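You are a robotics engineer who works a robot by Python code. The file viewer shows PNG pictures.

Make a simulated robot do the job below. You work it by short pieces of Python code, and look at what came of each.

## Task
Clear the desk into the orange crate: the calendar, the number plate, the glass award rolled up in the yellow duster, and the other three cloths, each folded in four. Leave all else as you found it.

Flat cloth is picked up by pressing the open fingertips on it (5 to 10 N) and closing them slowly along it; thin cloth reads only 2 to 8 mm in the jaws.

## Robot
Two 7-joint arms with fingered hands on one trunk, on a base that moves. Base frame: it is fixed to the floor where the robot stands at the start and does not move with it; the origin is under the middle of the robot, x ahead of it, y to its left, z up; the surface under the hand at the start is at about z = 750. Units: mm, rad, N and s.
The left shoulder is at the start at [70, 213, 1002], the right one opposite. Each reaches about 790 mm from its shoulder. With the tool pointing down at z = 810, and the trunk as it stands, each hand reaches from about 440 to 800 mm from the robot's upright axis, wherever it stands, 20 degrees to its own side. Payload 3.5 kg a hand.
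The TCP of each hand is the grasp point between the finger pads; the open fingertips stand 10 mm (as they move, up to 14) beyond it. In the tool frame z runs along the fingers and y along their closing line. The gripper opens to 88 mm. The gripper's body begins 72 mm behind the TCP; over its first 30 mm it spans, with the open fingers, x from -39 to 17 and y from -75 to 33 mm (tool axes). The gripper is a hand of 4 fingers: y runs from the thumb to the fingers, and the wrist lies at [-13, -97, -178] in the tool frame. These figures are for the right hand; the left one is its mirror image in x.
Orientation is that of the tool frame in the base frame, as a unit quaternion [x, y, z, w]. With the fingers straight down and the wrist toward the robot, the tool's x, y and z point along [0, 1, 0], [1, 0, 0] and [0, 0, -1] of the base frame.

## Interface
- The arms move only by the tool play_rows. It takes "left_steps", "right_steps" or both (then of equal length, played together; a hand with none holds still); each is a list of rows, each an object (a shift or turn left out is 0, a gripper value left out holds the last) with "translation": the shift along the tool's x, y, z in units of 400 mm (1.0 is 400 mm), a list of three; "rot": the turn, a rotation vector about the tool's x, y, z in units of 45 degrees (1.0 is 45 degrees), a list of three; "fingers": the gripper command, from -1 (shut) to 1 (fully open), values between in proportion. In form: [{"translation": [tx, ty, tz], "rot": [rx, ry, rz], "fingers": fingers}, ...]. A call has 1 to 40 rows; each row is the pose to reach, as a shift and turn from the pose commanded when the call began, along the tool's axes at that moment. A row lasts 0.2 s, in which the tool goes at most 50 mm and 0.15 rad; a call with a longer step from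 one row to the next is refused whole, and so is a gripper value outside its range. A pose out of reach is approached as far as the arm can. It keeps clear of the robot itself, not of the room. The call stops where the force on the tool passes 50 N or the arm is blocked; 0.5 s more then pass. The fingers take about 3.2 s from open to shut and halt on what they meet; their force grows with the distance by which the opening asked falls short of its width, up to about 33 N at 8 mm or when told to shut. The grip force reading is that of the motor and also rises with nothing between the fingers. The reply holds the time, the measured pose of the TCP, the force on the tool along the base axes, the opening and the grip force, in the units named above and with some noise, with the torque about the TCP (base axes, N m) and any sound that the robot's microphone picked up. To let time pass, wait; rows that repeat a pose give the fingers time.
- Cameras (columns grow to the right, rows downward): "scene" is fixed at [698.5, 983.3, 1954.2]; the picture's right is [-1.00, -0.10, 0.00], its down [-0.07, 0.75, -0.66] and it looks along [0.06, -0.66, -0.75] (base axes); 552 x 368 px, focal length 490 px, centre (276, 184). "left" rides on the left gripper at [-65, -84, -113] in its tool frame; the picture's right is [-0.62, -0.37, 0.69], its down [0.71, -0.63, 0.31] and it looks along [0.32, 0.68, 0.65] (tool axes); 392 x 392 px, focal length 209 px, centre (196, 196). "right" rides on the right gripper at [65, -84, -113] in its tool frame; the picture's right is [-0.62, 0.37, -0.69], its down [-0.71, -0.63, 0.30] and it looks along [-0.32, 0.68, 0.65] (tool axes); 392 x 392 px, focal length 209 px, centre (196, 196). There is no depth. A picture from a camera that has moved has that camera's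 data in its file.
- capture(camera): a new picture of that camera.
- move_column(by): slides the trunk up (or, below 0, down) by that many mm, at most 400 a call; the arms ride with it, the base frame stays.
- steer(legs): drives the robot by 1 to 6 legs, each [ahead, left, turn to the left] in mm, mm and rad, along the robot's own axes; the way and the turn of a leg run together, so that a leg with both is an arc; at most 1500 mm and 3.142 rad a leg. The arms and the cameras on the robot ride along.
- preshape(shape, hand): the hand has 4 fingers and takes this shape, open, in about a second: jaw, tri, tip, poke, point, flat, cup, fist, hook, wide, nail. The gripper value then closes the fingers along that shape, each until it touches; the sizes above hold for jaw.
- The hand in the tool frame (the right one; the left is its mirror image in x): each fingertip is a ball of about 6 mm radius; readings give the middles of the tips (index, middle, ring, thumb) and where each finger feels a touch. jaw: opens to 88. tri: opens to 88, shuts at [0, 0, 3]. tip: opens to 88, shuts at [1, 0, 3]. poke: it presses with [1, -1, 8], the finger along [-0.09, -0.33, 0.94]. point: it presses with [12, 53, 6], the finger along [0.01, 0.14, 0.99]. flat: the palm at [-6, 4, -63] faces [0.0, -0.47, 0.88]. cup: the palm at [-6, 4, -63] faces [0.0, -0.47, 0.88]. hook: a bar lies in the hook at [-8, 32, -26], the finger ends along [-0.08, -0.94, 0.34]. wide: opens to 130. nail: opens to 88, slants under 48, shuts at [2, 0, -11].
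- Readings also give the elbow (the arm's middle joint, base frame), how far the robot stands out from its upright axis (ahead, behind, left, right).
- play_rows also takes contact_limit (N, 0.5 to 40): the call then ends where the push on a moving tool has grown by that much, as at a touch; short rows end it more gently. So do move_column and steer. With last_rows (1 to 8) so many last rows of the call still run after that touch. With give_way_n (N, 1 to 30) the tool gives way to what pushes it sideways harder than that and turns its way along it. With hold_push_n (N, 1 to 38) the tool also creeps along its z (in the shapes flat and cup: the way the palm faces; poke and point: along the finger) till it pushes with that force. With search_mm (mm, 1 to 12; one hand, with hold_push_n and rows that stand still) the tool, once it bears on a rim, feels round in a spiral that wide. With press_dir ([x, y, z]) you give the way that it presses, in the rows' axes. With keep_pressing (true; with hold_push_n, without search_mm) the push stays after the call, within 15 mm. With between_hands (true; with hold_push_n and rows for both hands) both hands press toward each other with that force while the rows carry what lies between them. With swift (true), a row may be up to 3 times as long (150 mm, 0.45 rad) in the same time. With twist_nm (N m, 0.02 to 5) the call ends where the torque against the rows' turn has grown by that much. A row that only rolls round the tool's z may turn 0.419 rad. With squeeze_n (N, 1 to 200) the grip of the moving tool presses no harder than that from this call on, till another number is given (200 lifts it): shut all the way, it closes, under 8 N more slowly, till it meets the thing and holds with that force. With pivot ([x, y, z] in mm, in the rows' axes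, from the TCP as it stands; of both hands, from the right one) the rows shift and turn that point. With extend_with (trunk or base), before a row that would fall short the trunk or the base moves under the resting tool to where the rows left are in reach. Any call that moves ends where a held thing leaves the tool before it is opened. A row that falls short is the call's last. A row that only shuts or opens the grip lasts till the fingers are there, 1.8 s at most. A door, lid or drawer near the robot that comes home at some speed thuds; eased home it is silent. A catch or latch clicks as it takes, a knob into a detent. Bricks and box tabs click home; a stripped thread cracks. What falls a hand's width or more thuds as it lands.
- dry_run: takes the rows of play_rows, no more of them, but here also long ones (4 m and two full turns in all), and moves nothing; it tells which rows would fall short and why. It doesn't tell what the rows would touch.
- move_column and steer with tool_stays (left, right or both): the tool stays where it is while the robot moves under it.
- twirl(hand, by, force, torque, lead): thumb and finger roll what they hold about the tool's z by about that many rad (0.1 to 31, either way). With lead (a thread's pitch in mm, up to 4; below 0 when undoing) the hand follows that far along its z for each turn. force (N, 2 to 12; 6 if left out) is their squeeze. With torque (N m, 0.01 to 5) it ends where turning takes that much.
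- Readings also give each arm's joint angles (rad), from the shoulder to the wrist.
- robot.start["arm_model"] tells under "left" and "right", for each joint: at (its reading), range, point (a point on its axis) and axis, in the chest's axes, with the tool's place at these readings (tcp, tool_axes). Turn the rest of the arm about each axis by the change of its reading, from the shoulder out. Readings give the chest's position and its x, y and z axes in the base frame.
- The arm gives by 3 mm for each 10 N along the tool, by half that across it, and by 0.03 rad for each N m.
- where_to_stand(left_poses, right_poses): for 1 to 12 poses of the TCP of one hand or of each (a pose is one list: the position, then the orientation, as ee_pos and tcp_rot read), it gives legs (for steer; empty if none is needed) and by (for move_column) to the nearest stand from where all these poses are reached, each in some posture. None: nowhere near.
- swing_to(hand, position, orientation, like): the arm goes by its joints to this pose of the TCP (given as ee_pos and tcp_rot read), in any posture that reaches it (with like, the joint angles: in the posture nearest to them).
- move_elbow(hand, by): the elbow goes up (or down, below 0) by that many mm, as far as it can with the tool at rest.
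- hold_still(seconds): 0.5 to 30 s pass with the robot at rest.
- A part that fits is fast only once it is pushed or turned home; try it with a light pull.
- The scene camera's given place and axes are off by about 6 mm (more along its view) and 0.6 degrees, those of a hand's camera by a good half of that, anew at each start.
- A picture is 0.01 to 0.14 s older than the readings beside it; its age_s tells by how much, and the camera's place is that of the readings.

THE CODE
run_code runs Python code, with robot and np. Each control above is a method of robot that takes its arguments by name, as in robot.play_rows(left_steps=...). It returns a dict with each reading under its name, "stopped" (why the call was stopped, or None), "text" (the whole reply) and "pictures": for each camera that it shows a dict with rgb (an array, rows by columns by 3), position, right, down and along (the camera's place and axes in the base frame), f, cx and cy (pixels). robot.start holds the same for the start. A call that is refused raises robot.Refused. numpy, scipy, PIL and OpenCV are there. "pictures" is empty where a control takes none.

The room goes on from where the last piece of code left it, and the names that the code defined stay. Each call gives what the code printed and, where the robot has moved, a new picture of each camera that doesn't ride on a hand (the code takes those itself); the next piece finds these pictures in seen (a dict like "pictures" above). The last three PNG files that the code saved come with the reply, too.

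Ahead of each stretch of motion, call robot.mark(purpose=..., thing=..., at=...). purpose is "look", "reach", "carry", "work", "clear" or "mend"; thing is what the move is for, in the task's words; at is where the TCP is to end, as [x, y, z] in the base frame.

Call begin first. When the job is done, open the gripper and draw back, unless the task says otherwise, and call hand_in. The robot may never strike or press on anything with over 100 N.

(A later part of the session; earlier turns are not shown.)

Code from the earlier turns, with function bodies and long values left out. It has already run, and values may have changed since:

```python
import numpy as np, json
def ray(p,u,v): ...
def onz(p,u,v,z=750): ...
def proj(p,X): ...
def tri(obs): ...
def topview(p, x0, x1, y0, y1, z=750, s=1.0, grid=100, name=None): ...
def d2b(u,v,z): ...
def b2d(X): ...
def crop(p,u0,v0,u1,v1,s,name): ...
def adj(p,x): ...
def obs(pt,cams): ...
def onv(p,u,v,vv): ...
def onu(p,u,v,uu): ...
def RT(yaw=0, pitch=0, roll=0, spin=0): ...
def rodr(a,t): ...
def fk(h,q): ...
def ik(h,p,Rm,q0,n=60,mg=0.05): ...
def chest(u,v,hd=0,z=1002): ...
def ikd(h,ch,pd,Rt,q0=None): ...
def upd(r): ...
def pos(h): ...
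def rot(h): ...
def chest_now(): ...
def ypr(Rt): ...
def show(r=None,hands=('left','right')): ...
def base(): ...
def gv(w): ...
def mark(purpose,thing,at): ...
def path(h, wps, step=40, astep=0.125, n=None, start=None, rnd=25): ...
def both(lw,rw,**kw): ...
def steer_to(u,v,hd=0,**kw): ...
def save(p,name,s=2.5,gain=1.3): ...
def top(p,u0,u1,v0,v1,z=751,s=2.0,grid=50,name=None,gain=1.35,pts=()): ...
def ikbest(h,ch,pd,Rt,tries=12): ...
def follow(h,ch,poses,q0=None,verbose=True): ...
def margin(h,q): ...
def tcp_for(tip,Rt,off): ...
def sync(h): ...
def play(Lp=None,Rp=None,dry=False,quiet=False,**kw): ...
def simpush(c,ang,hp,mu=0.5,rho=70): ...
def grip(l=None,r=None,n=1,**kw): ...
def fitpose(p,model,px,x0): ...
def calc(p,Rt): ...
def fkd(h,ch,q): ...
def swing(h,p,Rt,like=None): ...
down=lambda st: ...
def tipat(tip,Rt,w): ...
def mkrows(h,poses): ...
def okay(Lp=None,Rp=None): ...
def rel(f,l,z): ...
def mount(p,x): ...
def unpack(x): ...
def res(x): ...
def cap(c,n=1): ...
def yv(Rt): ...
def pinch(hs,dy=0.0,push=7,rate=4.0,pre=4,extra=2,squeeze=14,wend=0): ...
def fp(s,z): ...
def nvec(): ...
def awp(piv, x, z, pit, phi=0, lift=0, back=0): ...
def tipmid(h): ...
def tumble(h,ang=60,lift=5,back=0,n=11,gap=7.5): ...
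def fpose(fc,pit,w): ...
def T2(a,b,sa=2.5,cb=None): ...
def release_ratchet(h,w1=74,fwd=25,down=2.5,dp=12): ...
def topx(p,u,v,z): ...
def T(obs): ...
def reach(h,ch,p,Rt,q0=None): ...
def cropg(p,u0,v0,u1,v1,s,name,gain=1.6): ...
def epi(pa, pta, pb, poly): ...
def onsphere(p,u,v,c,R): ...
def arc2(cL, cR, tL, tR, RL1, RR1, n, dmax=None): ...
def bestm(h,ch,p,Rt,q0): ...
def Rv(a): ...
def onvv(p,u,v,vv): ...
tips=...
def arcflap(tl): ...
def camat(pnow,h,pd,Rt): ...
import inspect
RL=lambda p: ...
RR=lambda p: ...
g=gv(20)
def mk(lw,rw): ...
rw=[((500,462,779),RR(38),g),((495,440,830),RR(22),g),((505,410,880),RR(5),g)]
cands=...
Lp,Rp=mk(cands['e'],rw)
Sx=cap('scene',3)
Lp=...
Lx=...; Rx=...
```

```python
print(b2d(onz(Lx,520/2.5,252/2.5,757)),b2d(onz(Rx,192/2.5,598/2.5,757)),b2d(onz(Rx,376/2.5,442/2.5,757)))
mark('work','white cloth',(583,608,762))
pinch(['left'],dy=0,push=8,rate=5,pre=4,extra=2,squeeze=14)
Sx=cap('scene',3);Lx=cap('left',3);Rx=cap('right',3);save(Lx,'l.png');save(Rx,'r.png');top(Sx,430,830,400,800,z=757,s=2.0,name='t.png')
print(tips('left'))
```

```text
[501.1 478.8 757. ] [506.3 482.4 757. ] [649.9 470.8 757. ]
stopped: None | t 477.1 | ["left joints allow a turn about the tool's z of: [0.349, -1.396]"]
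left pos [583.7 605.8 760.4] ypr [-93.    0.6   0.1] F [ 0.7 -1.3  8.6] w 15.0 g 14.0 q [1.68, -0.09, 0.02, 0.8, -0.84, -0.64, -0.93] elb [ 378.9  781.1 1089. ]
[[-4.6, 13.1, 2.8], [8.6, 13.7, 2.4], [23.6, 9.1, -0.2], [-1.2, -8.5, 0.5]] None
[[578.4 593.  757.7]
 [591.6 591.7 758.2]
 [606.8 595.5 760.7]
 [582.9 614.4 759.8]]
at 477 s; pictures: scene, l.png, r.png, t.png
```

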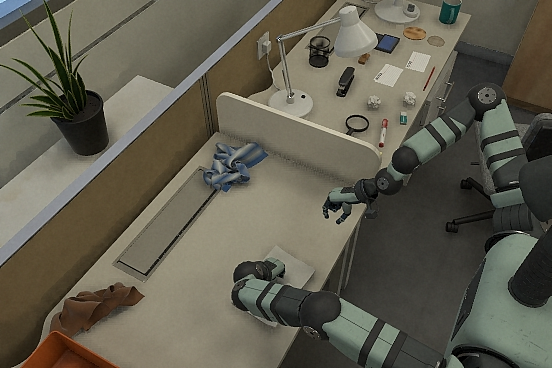

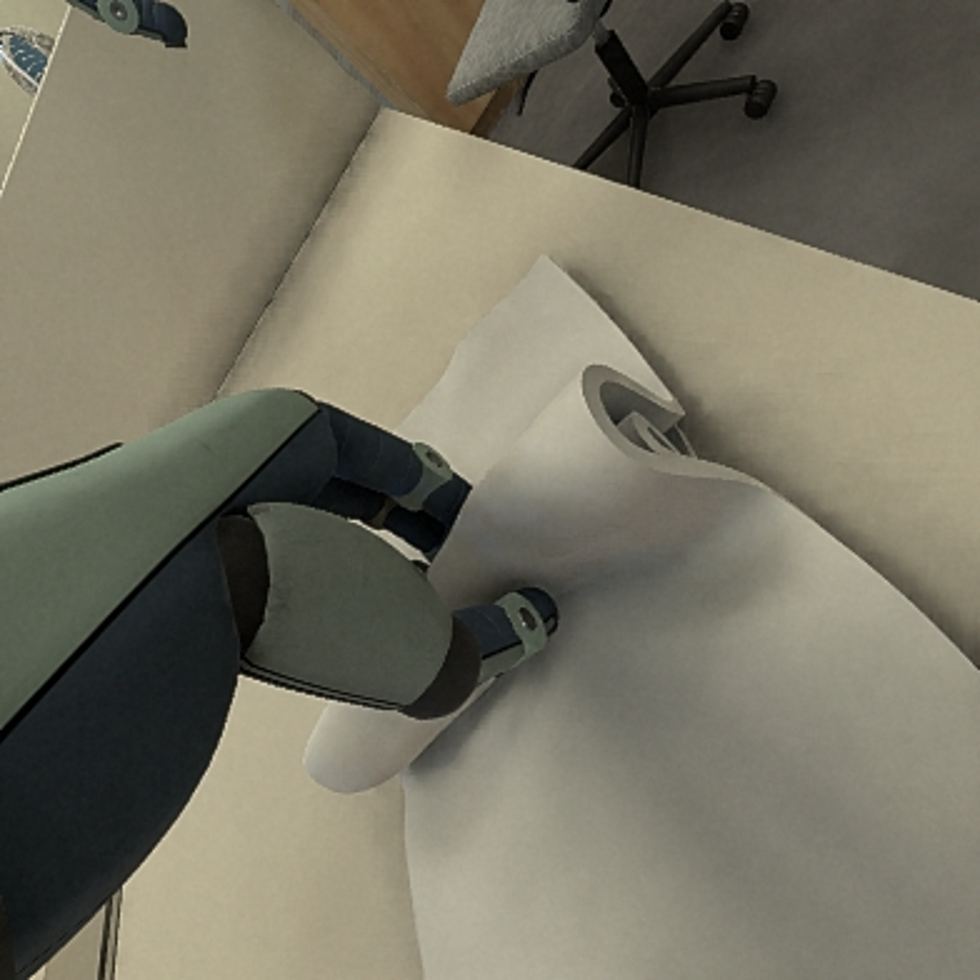

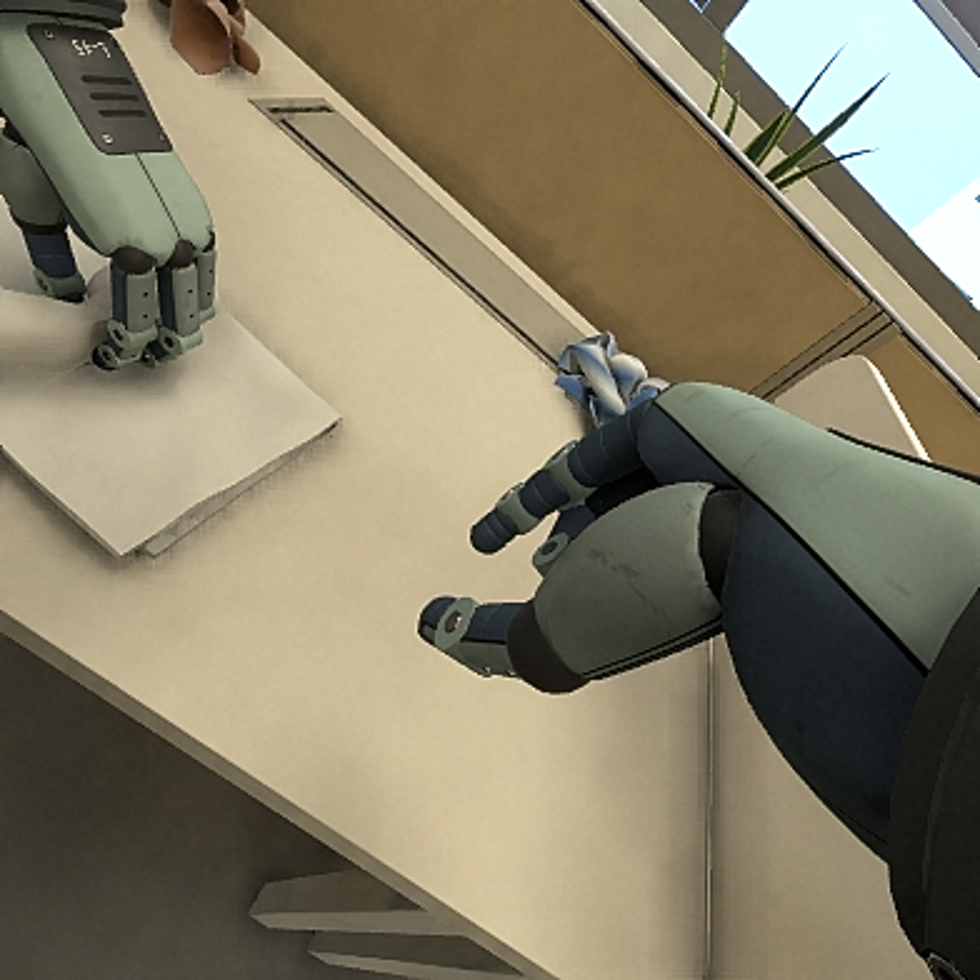

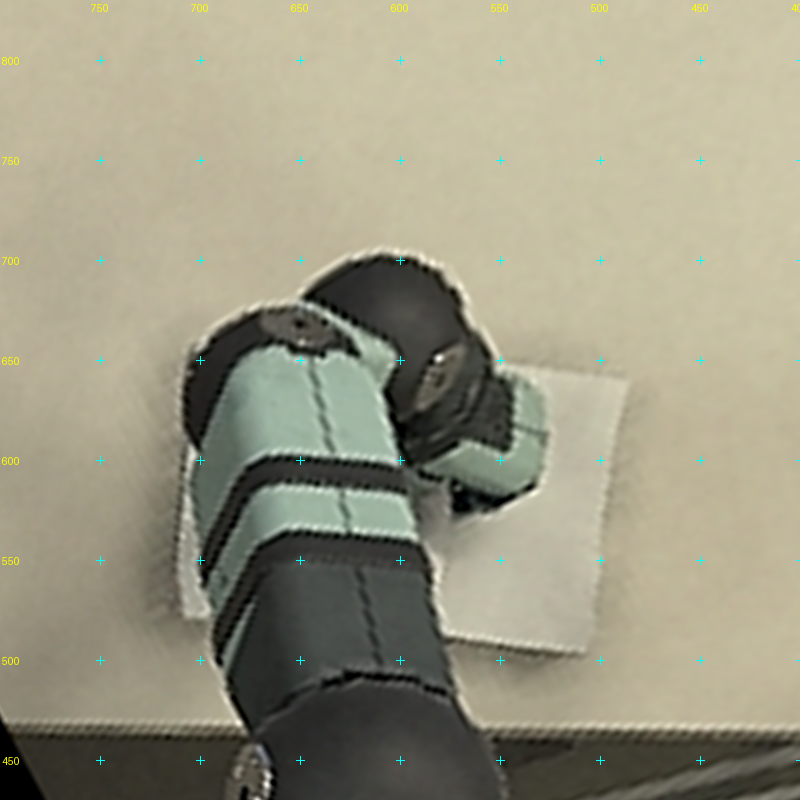

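```python
mark('work','white cloth',(585,620,950))
Lp=path('left',[((584,607,800),RT(-93,0,0),None,12),((585,612,950),RT(-90,0,0),None,22)],step=20)
if okay(Lp,None):
    play(Lp,None)
    Sx=cap('scene',3);Lx=cap('left',3);Rx=cap('right',3);save(Sx,'s.png');save(Lx,'l.png');save(Rx,'r.png')
for b in ((230,720),(230,800),(168,848)):
    ch=chest(b[0],b[1],0,1085);print(b)
    for p,Rt in (((640,930,940),RT(-90,0,0)),((640,1130,775),RT(-90,15,0)),((640,1130,775),RT(-90,0,0)),((640,1130,960),RT(-90,0,0))):
        reach('left',ch,p,Rt,q0=[1.9,0.4,0.6,1.5,-0.06,-0.74,-1.54])
```

```text
left cmd off [-0.6  1.6 -4.9]
dry 12 every row is in reach
left fingertips at the last pose, as now bent (base frame): [[767.0, 324.0, 947.0], [780.0, 317.0, 947.0], [795.0, 316.0, 950.0], [779.0, 341.0, 950.0]]
left cmd off [-0.6  1.6 -4.9]
stopped: None | t 480.1 | ["left joints allow a turn about the tool's z of: [0.349, -0.873]"]
left pos [584.9 611.  950.9] ypr [-90.5  -0.6  -0. ] F [ 0.1  0.2 -0.4] w 13.9 g 13.8 q [2.13, -0.04, 0.09, 1.0, -0.93, -0.82, -0.7] elb [ 349.6  791.6 1216.9]
(230, 720)
left [640 930 940] err 0.0 0.0 [2.67, 0.74, 0.23, 1.99, 0.17, -0.8, -1.79] margin 0.29 j1
left [ 640 1130  775] err 0.0 0.0 [1.94, 1.07, 0.21, 1.21, -0.22, -1.29, -2.17] margin 0.72 j6
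left [ 640 1130  775] err 0.2 0.0 [2.2, 0.92, -0.05, 1.44, -0.05, -1.0, -2.27] margin 0.74 j7
left [ 640 1130  960] err 0.0 0.0 [2.76, 0.8, -0.19, 1.53, 0.2, -1.29, -2.22] margin 0.21 j1
(230, 800)
left [640 930 940] err 0.0 0.0 [2.56, 0.63, 0.43, 2.04, 0.13, -0.64, -1.59] margin 0.41 j1
left [ 640 1130  775] err 0.1 0.0 [2.07, 1.0, 0.14, 1.51, -0.19, -1.03, -2.14] margin 0.86 j7
left [ 640 1130  775] err 0.0 0.0 [2.24, 0.85, 0.02, 1.68, -0.02, -0.78, -2.18] margin 0.73 j1
left [ 640 1130  960] err 0.0 0.0 [2.81, 0.8, -0.05, 1.76, 0.23, -1.1, -2.06] margin 0.16 j1
(168, 848)
left [640 930 940] err 0.0 0.0 [2.36, 0.46, 0.57, 1.76, 0.08, -0.7, -1.5] margin 0.61 j1
left [ 640 1130  775] err 0.0 0.0 [1.86, 0.86, 0.37, 1.35, -0.27, -1.01, -1.95] margin 0.99 j6
left [ 640 1130  775] err 0.1 0.0 [2.05, 0.71, 0.21, 1.51, -0.09, -0.8, -1.99] margin 0.91 j1
left [ 640 1130  960] err 0.0 0.0 [2.55, 0.7, 0.18, 1.6, 0.11, -1.09, -1.87] margin 0.41 j1
at 480 s; pictures: scene, s.png, l.png, r.png
```

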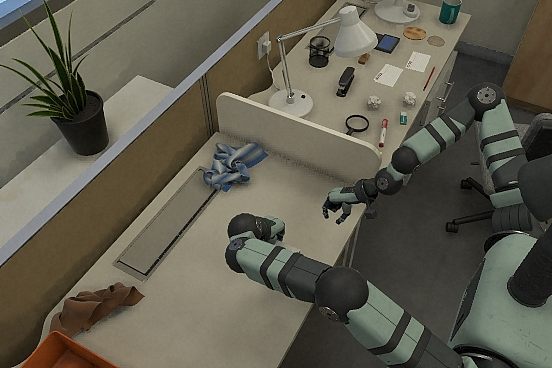

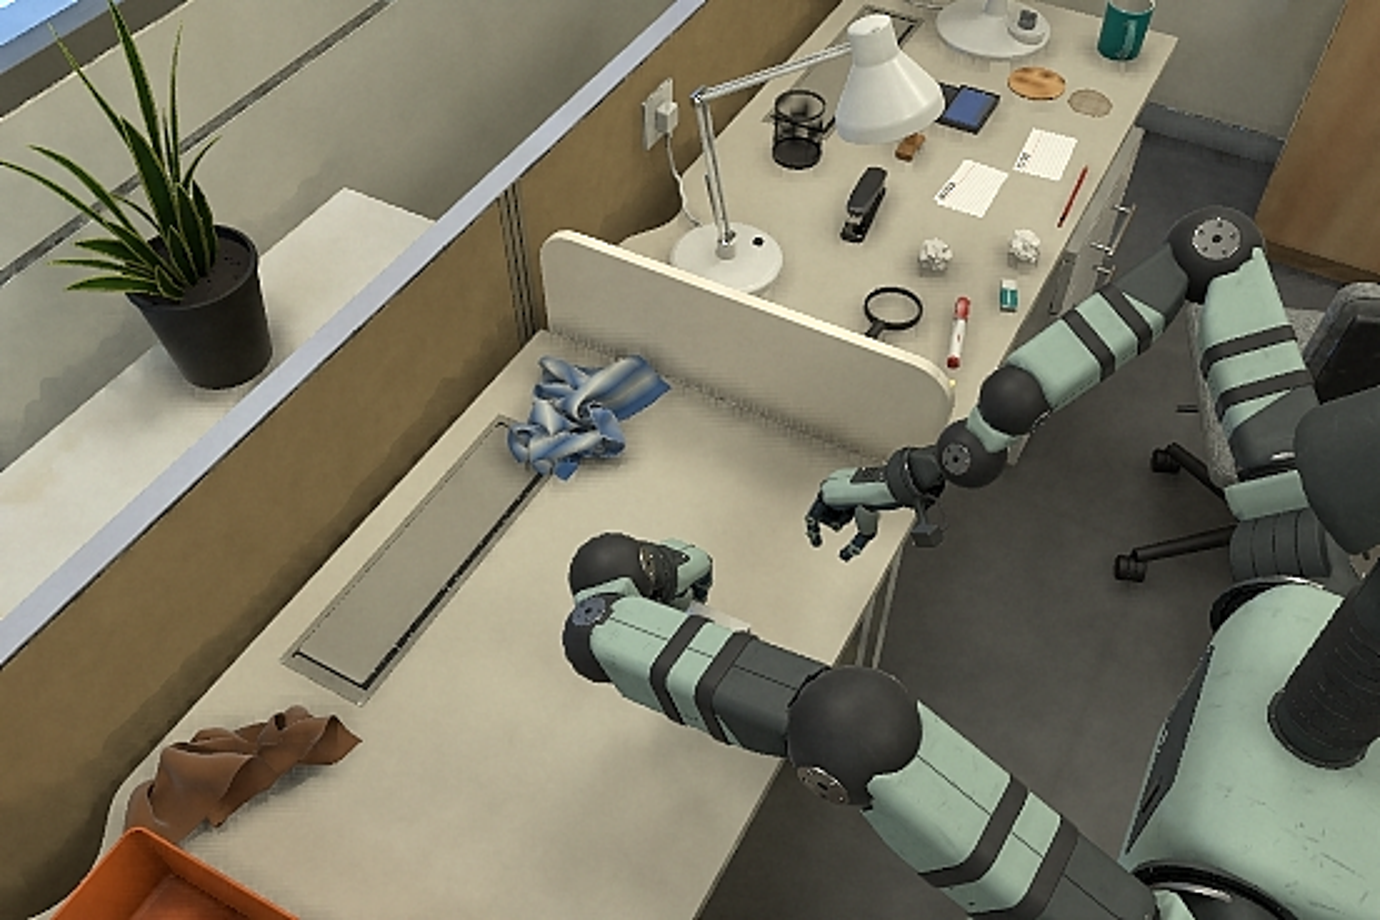

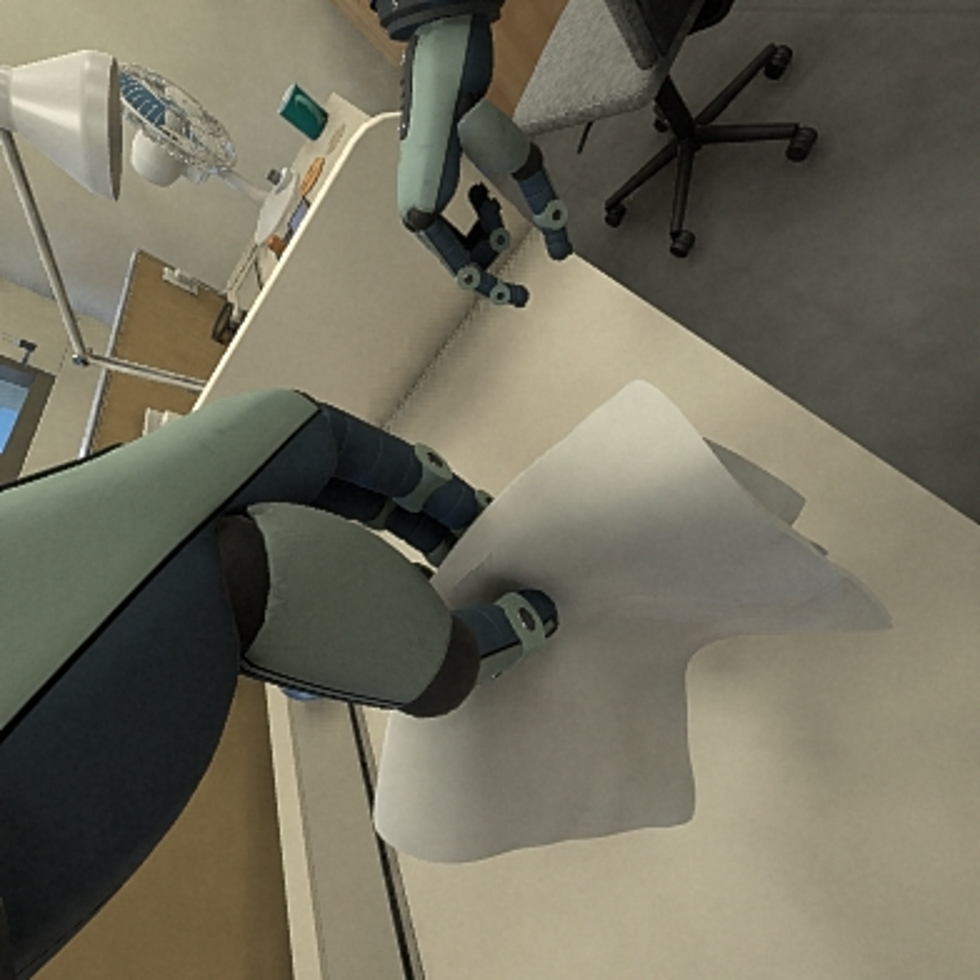

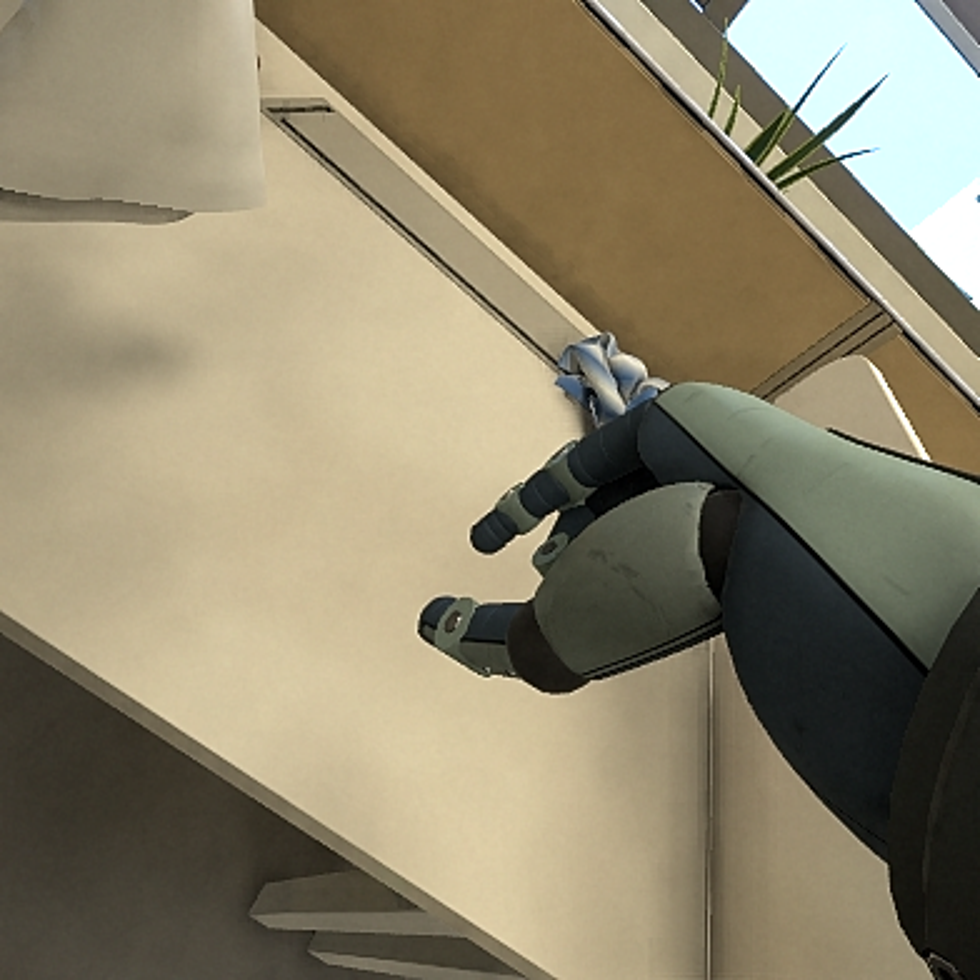

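```python
mark('carry','white cloth',(770,797,951))
steer_to(200,780,0)
mark('carry','white cloth',(640,935,935))
Lp=path('left',[((640,935,935),RT(-90,0,0),None)],step=25)
if okay(Lp,None):
    play(Lp,None)
    Sx=cap('scene',3);Lx=cap('left',3);Rx=cap('right',3);save(Sx,'s.png');save(Lx,'l.png');save(Rx,'r.png')
```

```text
stopped: None | t 482.7 | []
left pos [766.6 793.6 950.8] ypr [-90.7  -0.6  -0. ] F [ 0.2 -0.  -0.7] w 13.9 g 14.2 q [2.13, -0.04, 0.09, 1.0, -0.93, -0.82, -0.7] elb [ 531.6  973.9 1216.1]
right pos [686.2 594.2 880.1] ypr [-0.4  5.  14.6] F [1.2 0.6 0.4] w 23.0 g 0.0 q [2.33, 0.86, 0.63, 2.22, 0.54, 0.42, -0.37] elb [ 429.4  352.8 1210. ]
chest [ 198.8  777.7 1085.6] hd -0.2 [484.0, 640.5, -0.402] [-649.0, 191.0]
dry 10 every row is in reach
left fingertips at the last pose, as now bent (base frame): [[945.0, 601.0, 931.0], [958.0, 595.0, 931.0], [973.0, 594.0, 933.0], [957.0, 618.0, 933.0]]
stopped: None | t 485.0 | ["left joints allow a turn about the tool's z of: [2.094, -1.047]"]
left pos [639.5 935.1 934.8] ypr [-90.   -0.1  -0.2] F [ 0.2  0.3 -0.3] w 13.9 g 14.1 q [2.49, 0.0, -0.37, 1.84, -1.07, -0.58, -1.21] elb [ 466.2 1000.6 1304.2]
at 485 s; pictures: scene, s.png, l.png, r.png
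```

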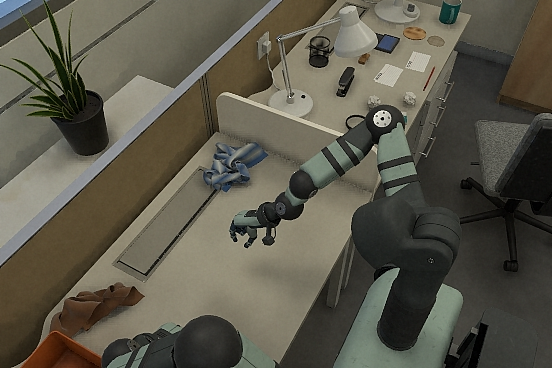

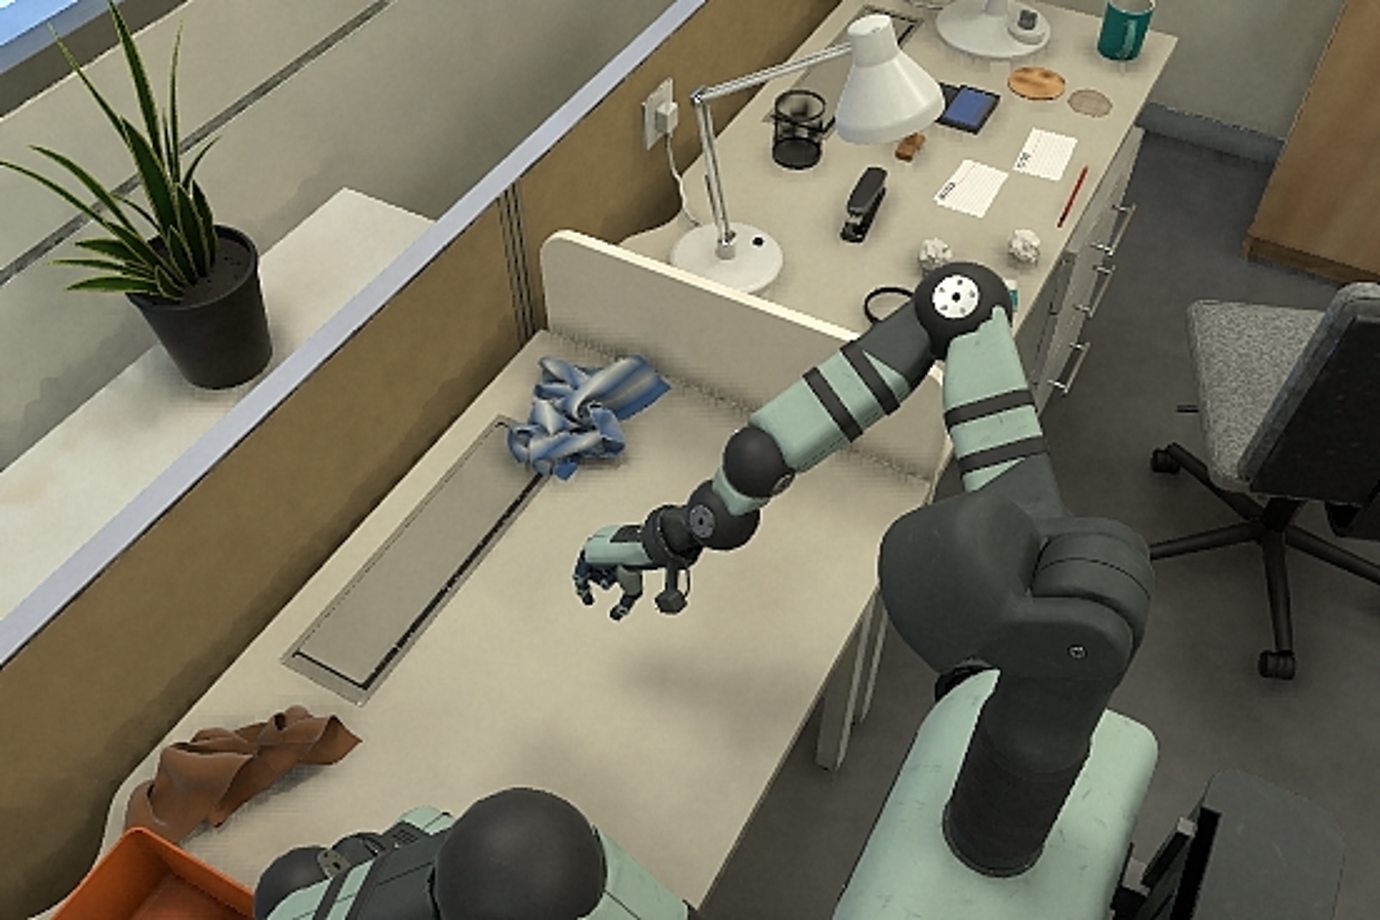

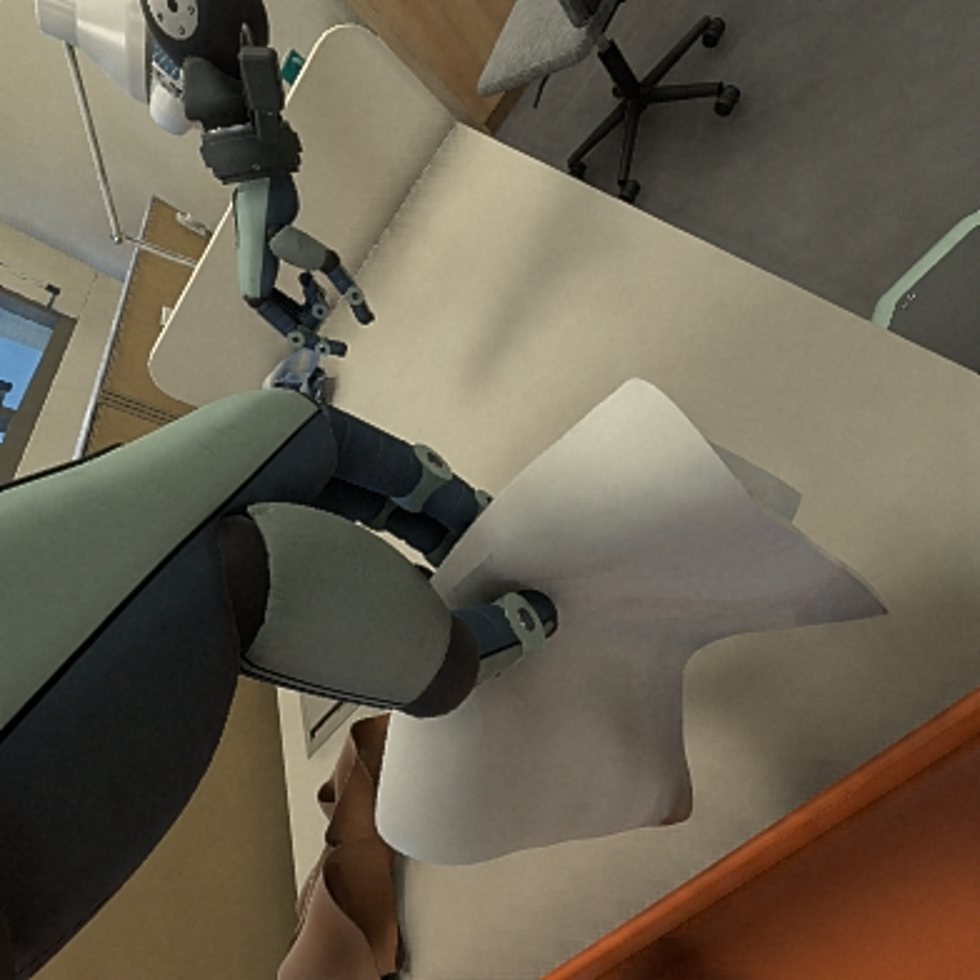

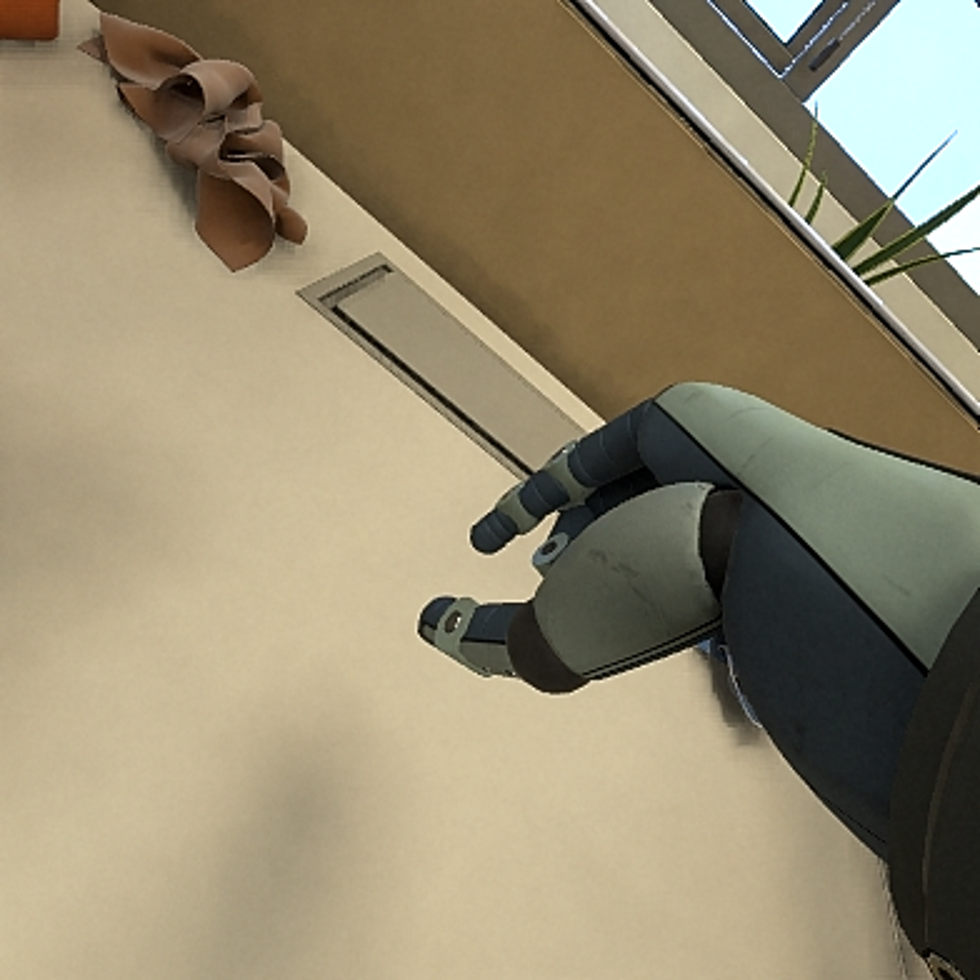

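```python
mark('carry','white cloth',(646,1140,786))
Lp=path('left',[((643,962,890),RT(-90,0,0),None),((646,1015,888),RT(-90,5,0),None),((646,1075,848),RT(-90,10,0),None),((646,1112,803),RT(-90,10,0),None),((646,1140,786),RT(-90,10,0),None)],step=14)
if okay(Lp,None):
    play(Lp,None,contact_limit=8)
    Lx=cap('left',3);save(Lx,'l.png')
```

```text
dry 21 every row is in reach
left fingertips at the last pose, as now bent (base frame): [[1031.0, 787.0, 785.0], [1044.0, 781.0, 785.0], [1058.0, 780.0, 787.0], [1043.0, 804.0, 784.0]]
stopped: None | t 496.8 | ["left joints allow a turn about the tool's z of: [1.571, -5.934]"]
left pos [ 646.7 1139.1  786.2] ypr [-90.1  10.    0.2] F [ 0.1 -0.1 -0.1] w 13.2 g 13.7 q [1.87, 0.73, -0.21, 1.12, -1.19, -0.94, -1.41] elb [ 481.7 1192.  1123.1]
at 497 s; pictures: scene, l.png
```

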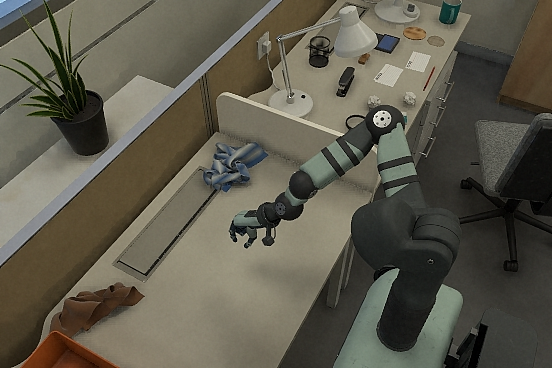

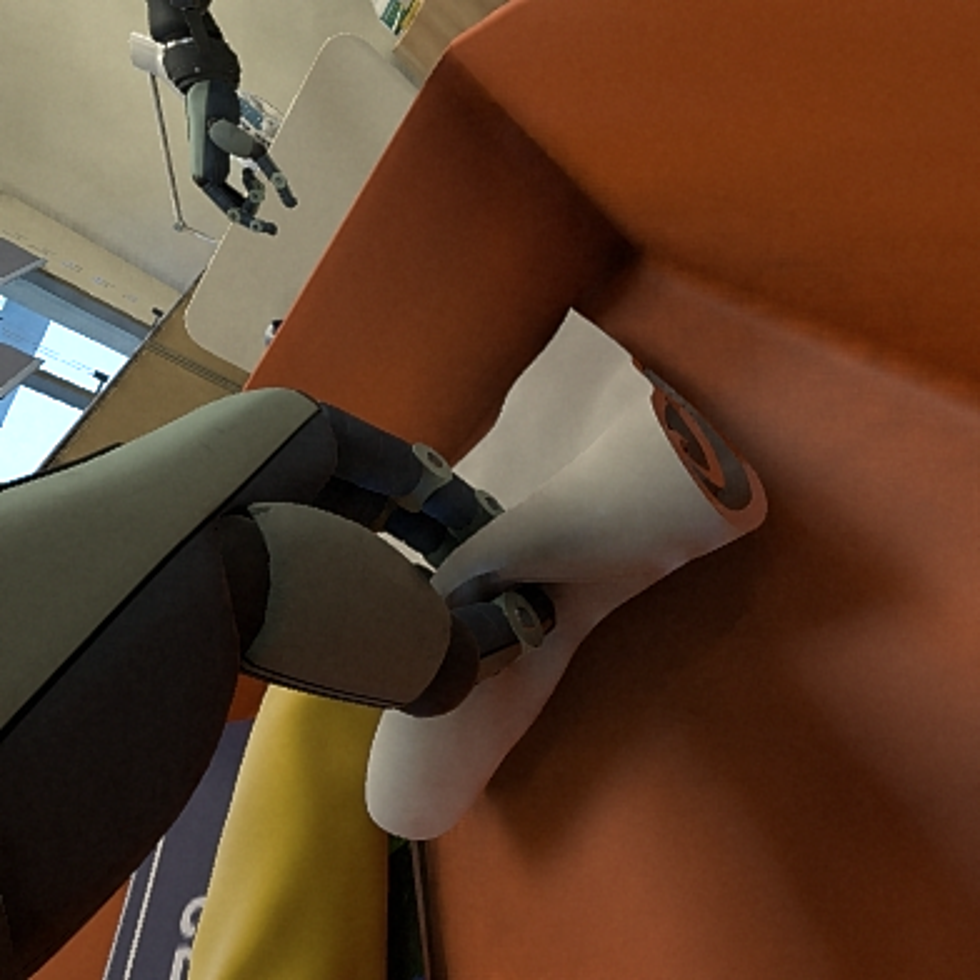

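```python
for z in (760,770,785): print(z,b2d(onz(Lx,570/2.5,308/2.5,z)))
print('corner floor',b2d(onz(Lx,637/2.5,252/2.5,752)), 'calendar edge', b2d(onz(Lx,428/2.5,900/2.5,755)))
print(onsphere(Lx,570/2.5,308/2.5,pos('left'),130))
cropg(Lx,170,90,330,250,6,'l.png',2.0)
```

```text
760 [ 574.4 1009.5  760. ]
770 [ 574.9 1028.4  770. ]
785 [ 575.8 1056.8  785. ]
corner floor [ 538.1 1010.6  752. ] calendar edge [ 738.9 1175.5  755. ]
130 26 [ 580.6 1215.   868.5]
130 233 [ 575.  1031.7  771.7]
None
at 497 s; pictures: l.png
```

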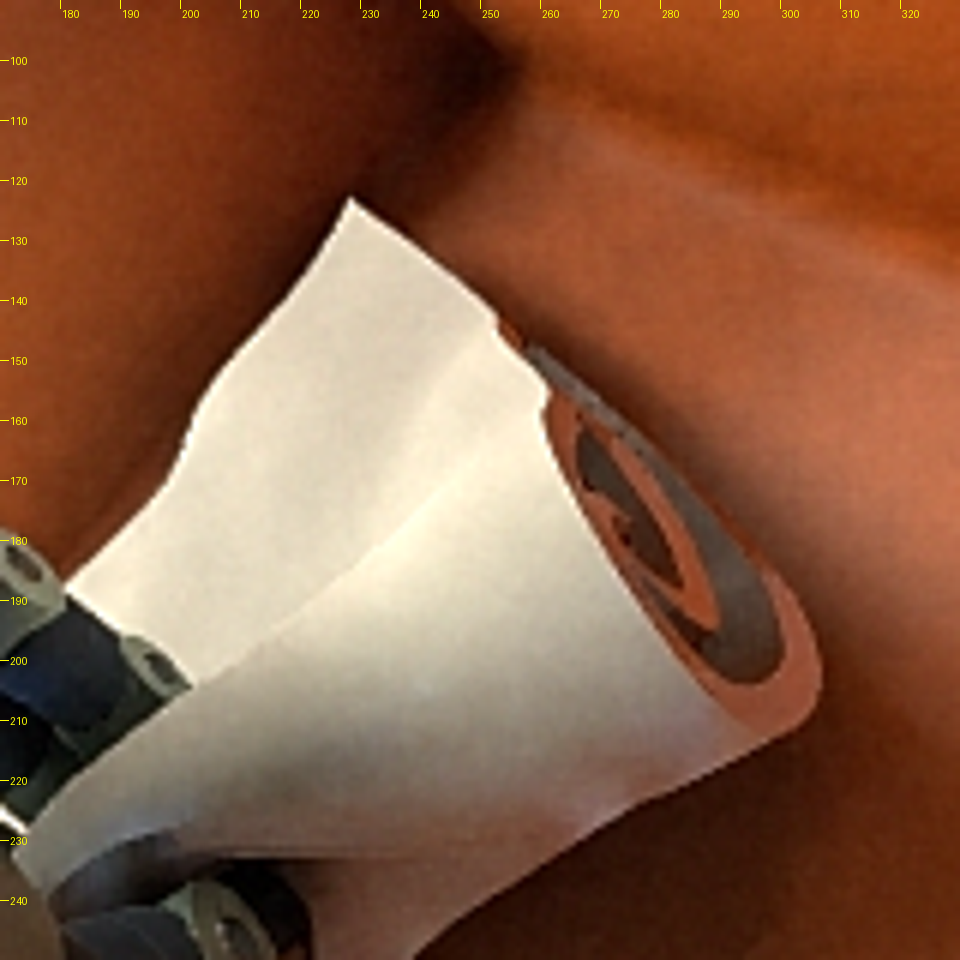

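```python
mark('clear','white cloth',(646,1150,930))
Rt=RT(-90,10,0)
Lp=[(np.array((646,1141,781.)),Rt,-1),(np.array((646,1142,779.)),Rt,-1)]
for i,w in enumerate((20,26,32,38,44,50,56)):
    Lp.append((np.array((646,1142+(w-14)*0.55,779.+i*0.7)),Rt,gv(w)))
Lp+=path('left',[((646,1172,800),Rt,gv(56),12),((650,1165,860),RT(-85,5,0),gv(56)),((660,1140,940),RT(-70,0,0),gv(56))],step=25,start=(Lp[-1][0],Rt,gv(56))) if False else []
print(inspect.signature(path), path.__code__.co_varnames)
if okay(Lp,None):
    play(Lp,None)
    Lp=path('left',[((646,1172,800),Rt,gv(56),12),((650,1168,860),RT(-85,0,0),gv(56)),((655,1150,930),RT(-75,-5,0),gv(56))],step=25)
    if okay(Lp,None): play(Lp,None)
    Lx=cap('left',3);save(Lx,'l.png')
```

```text
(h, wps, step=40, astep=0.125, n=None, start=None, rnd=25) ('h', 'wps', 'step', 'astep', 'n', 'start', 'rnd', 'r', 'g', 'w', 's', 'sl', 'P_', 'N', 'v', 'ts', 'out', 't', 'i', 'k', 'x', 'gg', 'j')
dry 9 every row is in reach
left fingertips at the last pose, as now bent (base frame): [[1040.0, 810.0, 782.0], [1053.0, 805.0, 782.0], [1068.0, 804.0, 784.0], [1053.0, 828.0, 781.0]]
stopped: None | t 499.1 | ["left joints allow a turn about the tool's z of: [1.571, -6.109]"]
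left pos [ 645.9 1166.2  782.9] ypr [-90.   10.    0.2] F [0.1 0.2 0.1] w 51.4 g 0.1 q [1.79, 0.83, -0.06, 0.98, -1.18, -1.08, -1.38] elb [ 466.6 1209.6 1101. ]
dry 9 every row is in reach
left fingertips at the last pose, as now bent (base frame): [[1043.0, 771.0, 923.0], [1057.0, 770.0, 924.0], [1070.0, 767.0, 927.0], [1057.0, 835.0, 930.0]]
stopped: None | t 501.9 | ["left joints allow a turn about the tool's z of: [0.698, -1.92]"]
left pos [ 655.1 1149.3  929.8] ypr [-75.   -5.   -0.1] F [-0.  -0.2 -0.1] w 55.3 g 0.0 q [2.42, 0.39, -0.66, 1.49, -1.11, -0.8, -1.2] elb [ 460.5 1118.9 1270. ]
at 502 s; pictures: scene, l.png
```

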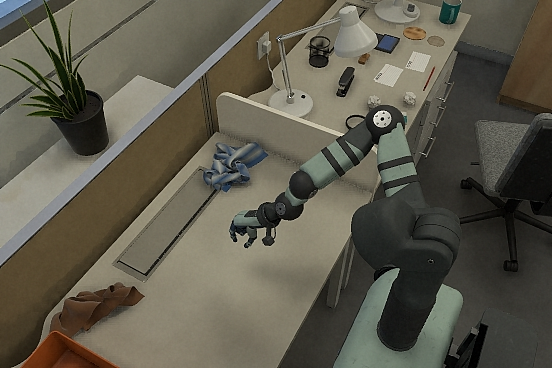

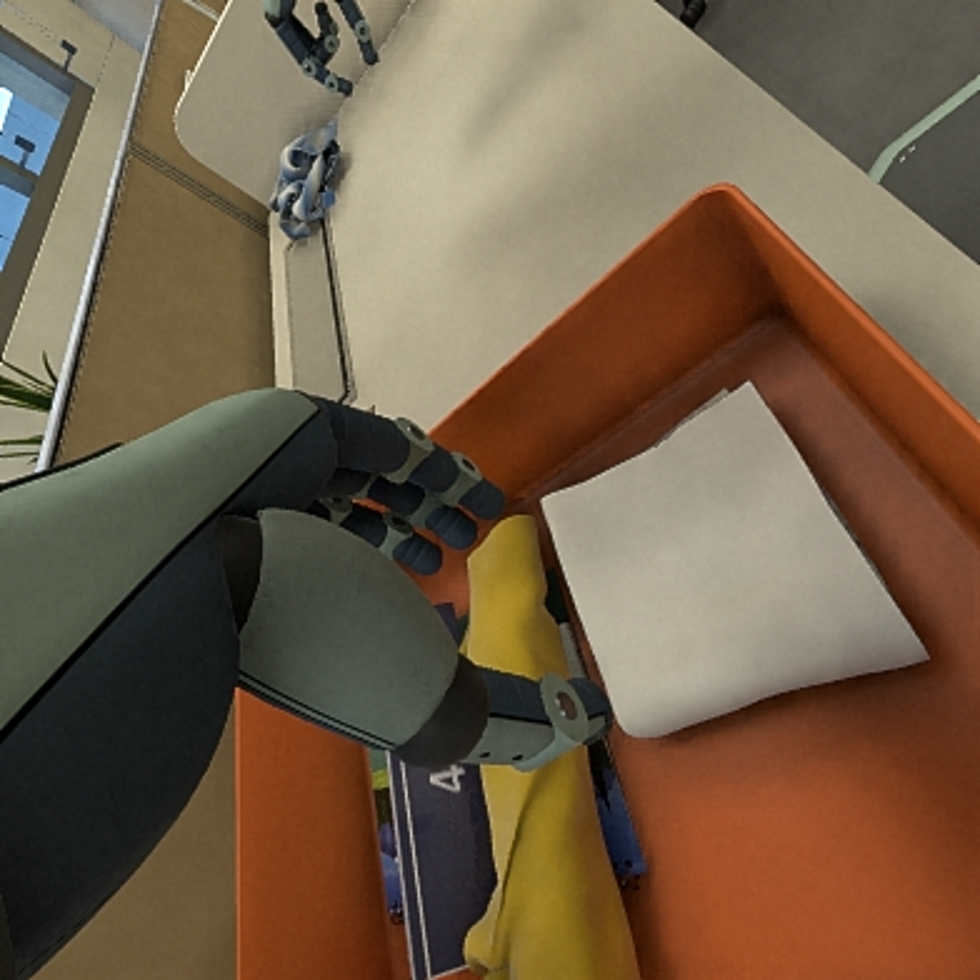

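```python
top(Lx,520,800,980,1330,z=768,s=2.5,name='t.png')
Sx=cap('scene',5);Rx=cap('right',5)
cropg(Sx,35,265,165,355,8,'s.png',1.7)
cropg(Rx,20,0,140,120,8,'r.png',1.5)
```

```text
at 502 s; pictures: t.png, s.png, r.png
```

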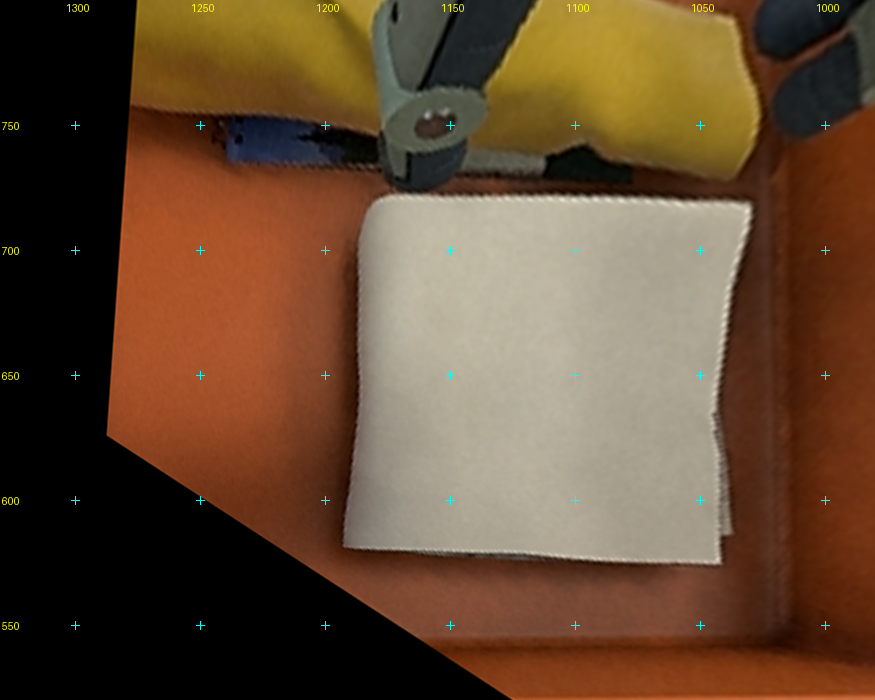

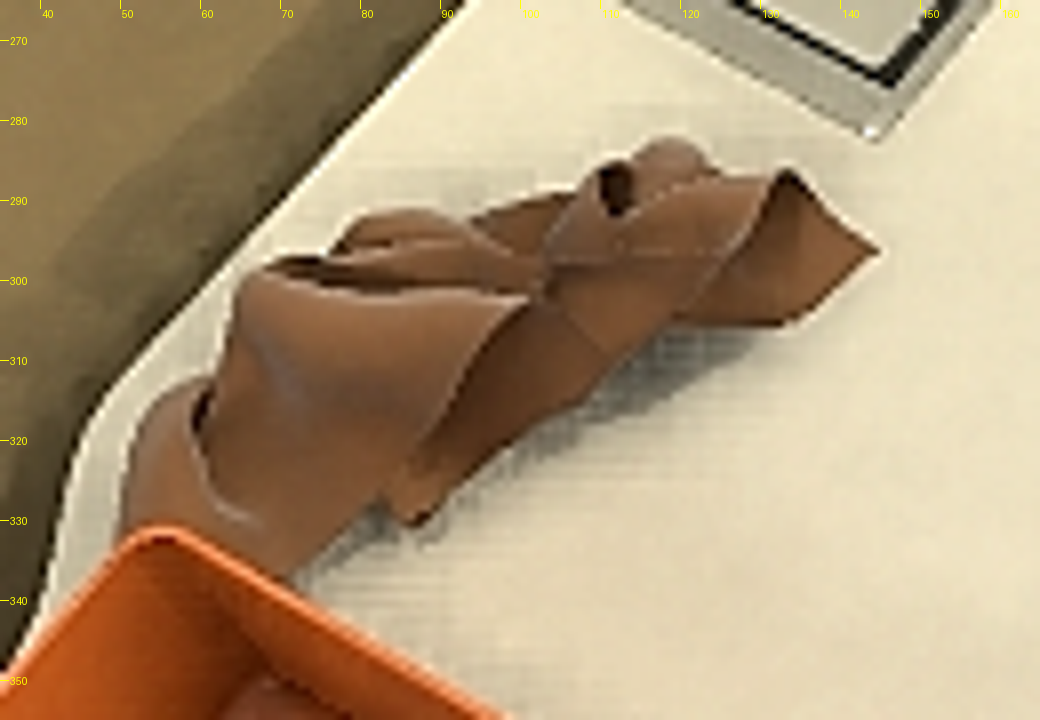

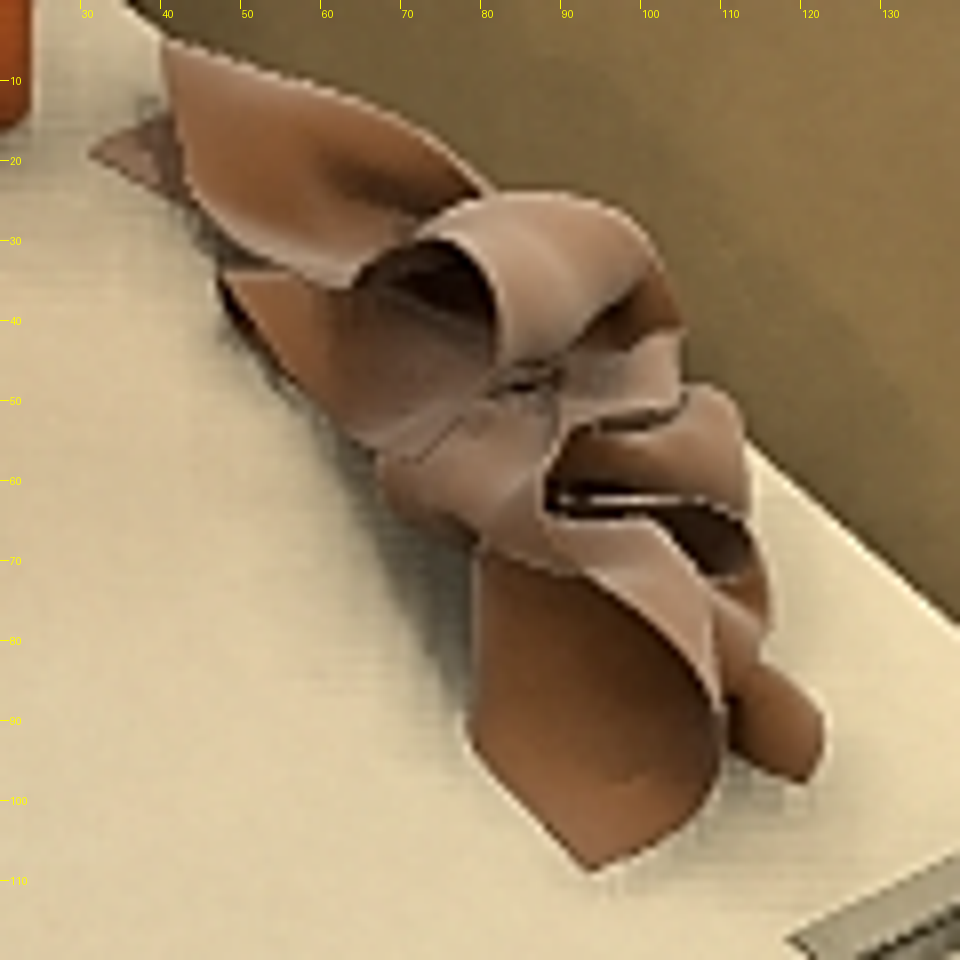

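```python
T([(Sx,145,296.3),(Rx,94,108.8)])
T([(Sx,132,305.5),(Rx,78,91)])
T([(Sx,133.5,286.3),(Rx,110,90)])
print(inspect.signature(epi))
edgeS=[(145,296.3),(140,292),(135.5,287.3),(133.5,286),(131.5,287.5),(129,293),(125,298),(119,305)]
for pt in ((100,106.5),(106,102),(109.5,96),(109.5,89),(106,82),(100,76.5),(92,71.5)):
    print(pt,end=' '); epi(Rx,pt,Sx,edgeS)
edgeS2=[(145,296.3),(140,300.5),(135,304.8),(130,305.5),(119,305)]
for pt in ((88,103),(82,97),(78,91),(79,82),(80,70)):
    print(pt,end=' '); epi(Rx,pt,Sx,edgeS2)
```

```text
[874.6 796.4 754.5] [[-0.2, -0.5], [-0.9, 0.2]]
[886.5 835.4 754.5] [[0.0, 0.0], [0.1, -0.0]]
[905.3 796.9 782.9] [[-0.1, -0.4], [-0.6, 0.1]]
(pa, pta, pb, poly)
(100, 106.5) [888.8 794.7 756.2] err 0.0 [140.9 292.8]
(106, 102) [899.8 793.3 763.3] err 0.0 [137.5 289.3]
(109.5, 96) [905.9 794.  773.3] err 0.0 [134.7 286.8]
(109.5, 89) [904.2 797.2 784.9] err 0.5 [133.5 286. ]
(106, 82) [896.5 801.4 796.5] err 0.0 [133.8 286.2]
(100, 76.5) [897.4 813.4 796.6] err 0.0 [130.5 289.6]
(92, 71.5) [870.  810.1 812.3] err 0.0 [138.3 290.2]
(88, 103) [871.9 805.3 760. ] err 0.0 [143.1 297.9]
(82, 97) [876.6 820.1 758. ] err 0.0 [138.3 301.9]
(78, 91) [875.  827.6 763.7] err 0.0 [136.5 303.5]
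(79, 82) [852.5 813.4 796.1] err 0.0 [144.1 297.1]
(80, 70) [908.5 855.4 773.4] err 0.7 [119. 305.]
at 502 s; pictures: none, as the robot has not moved
```

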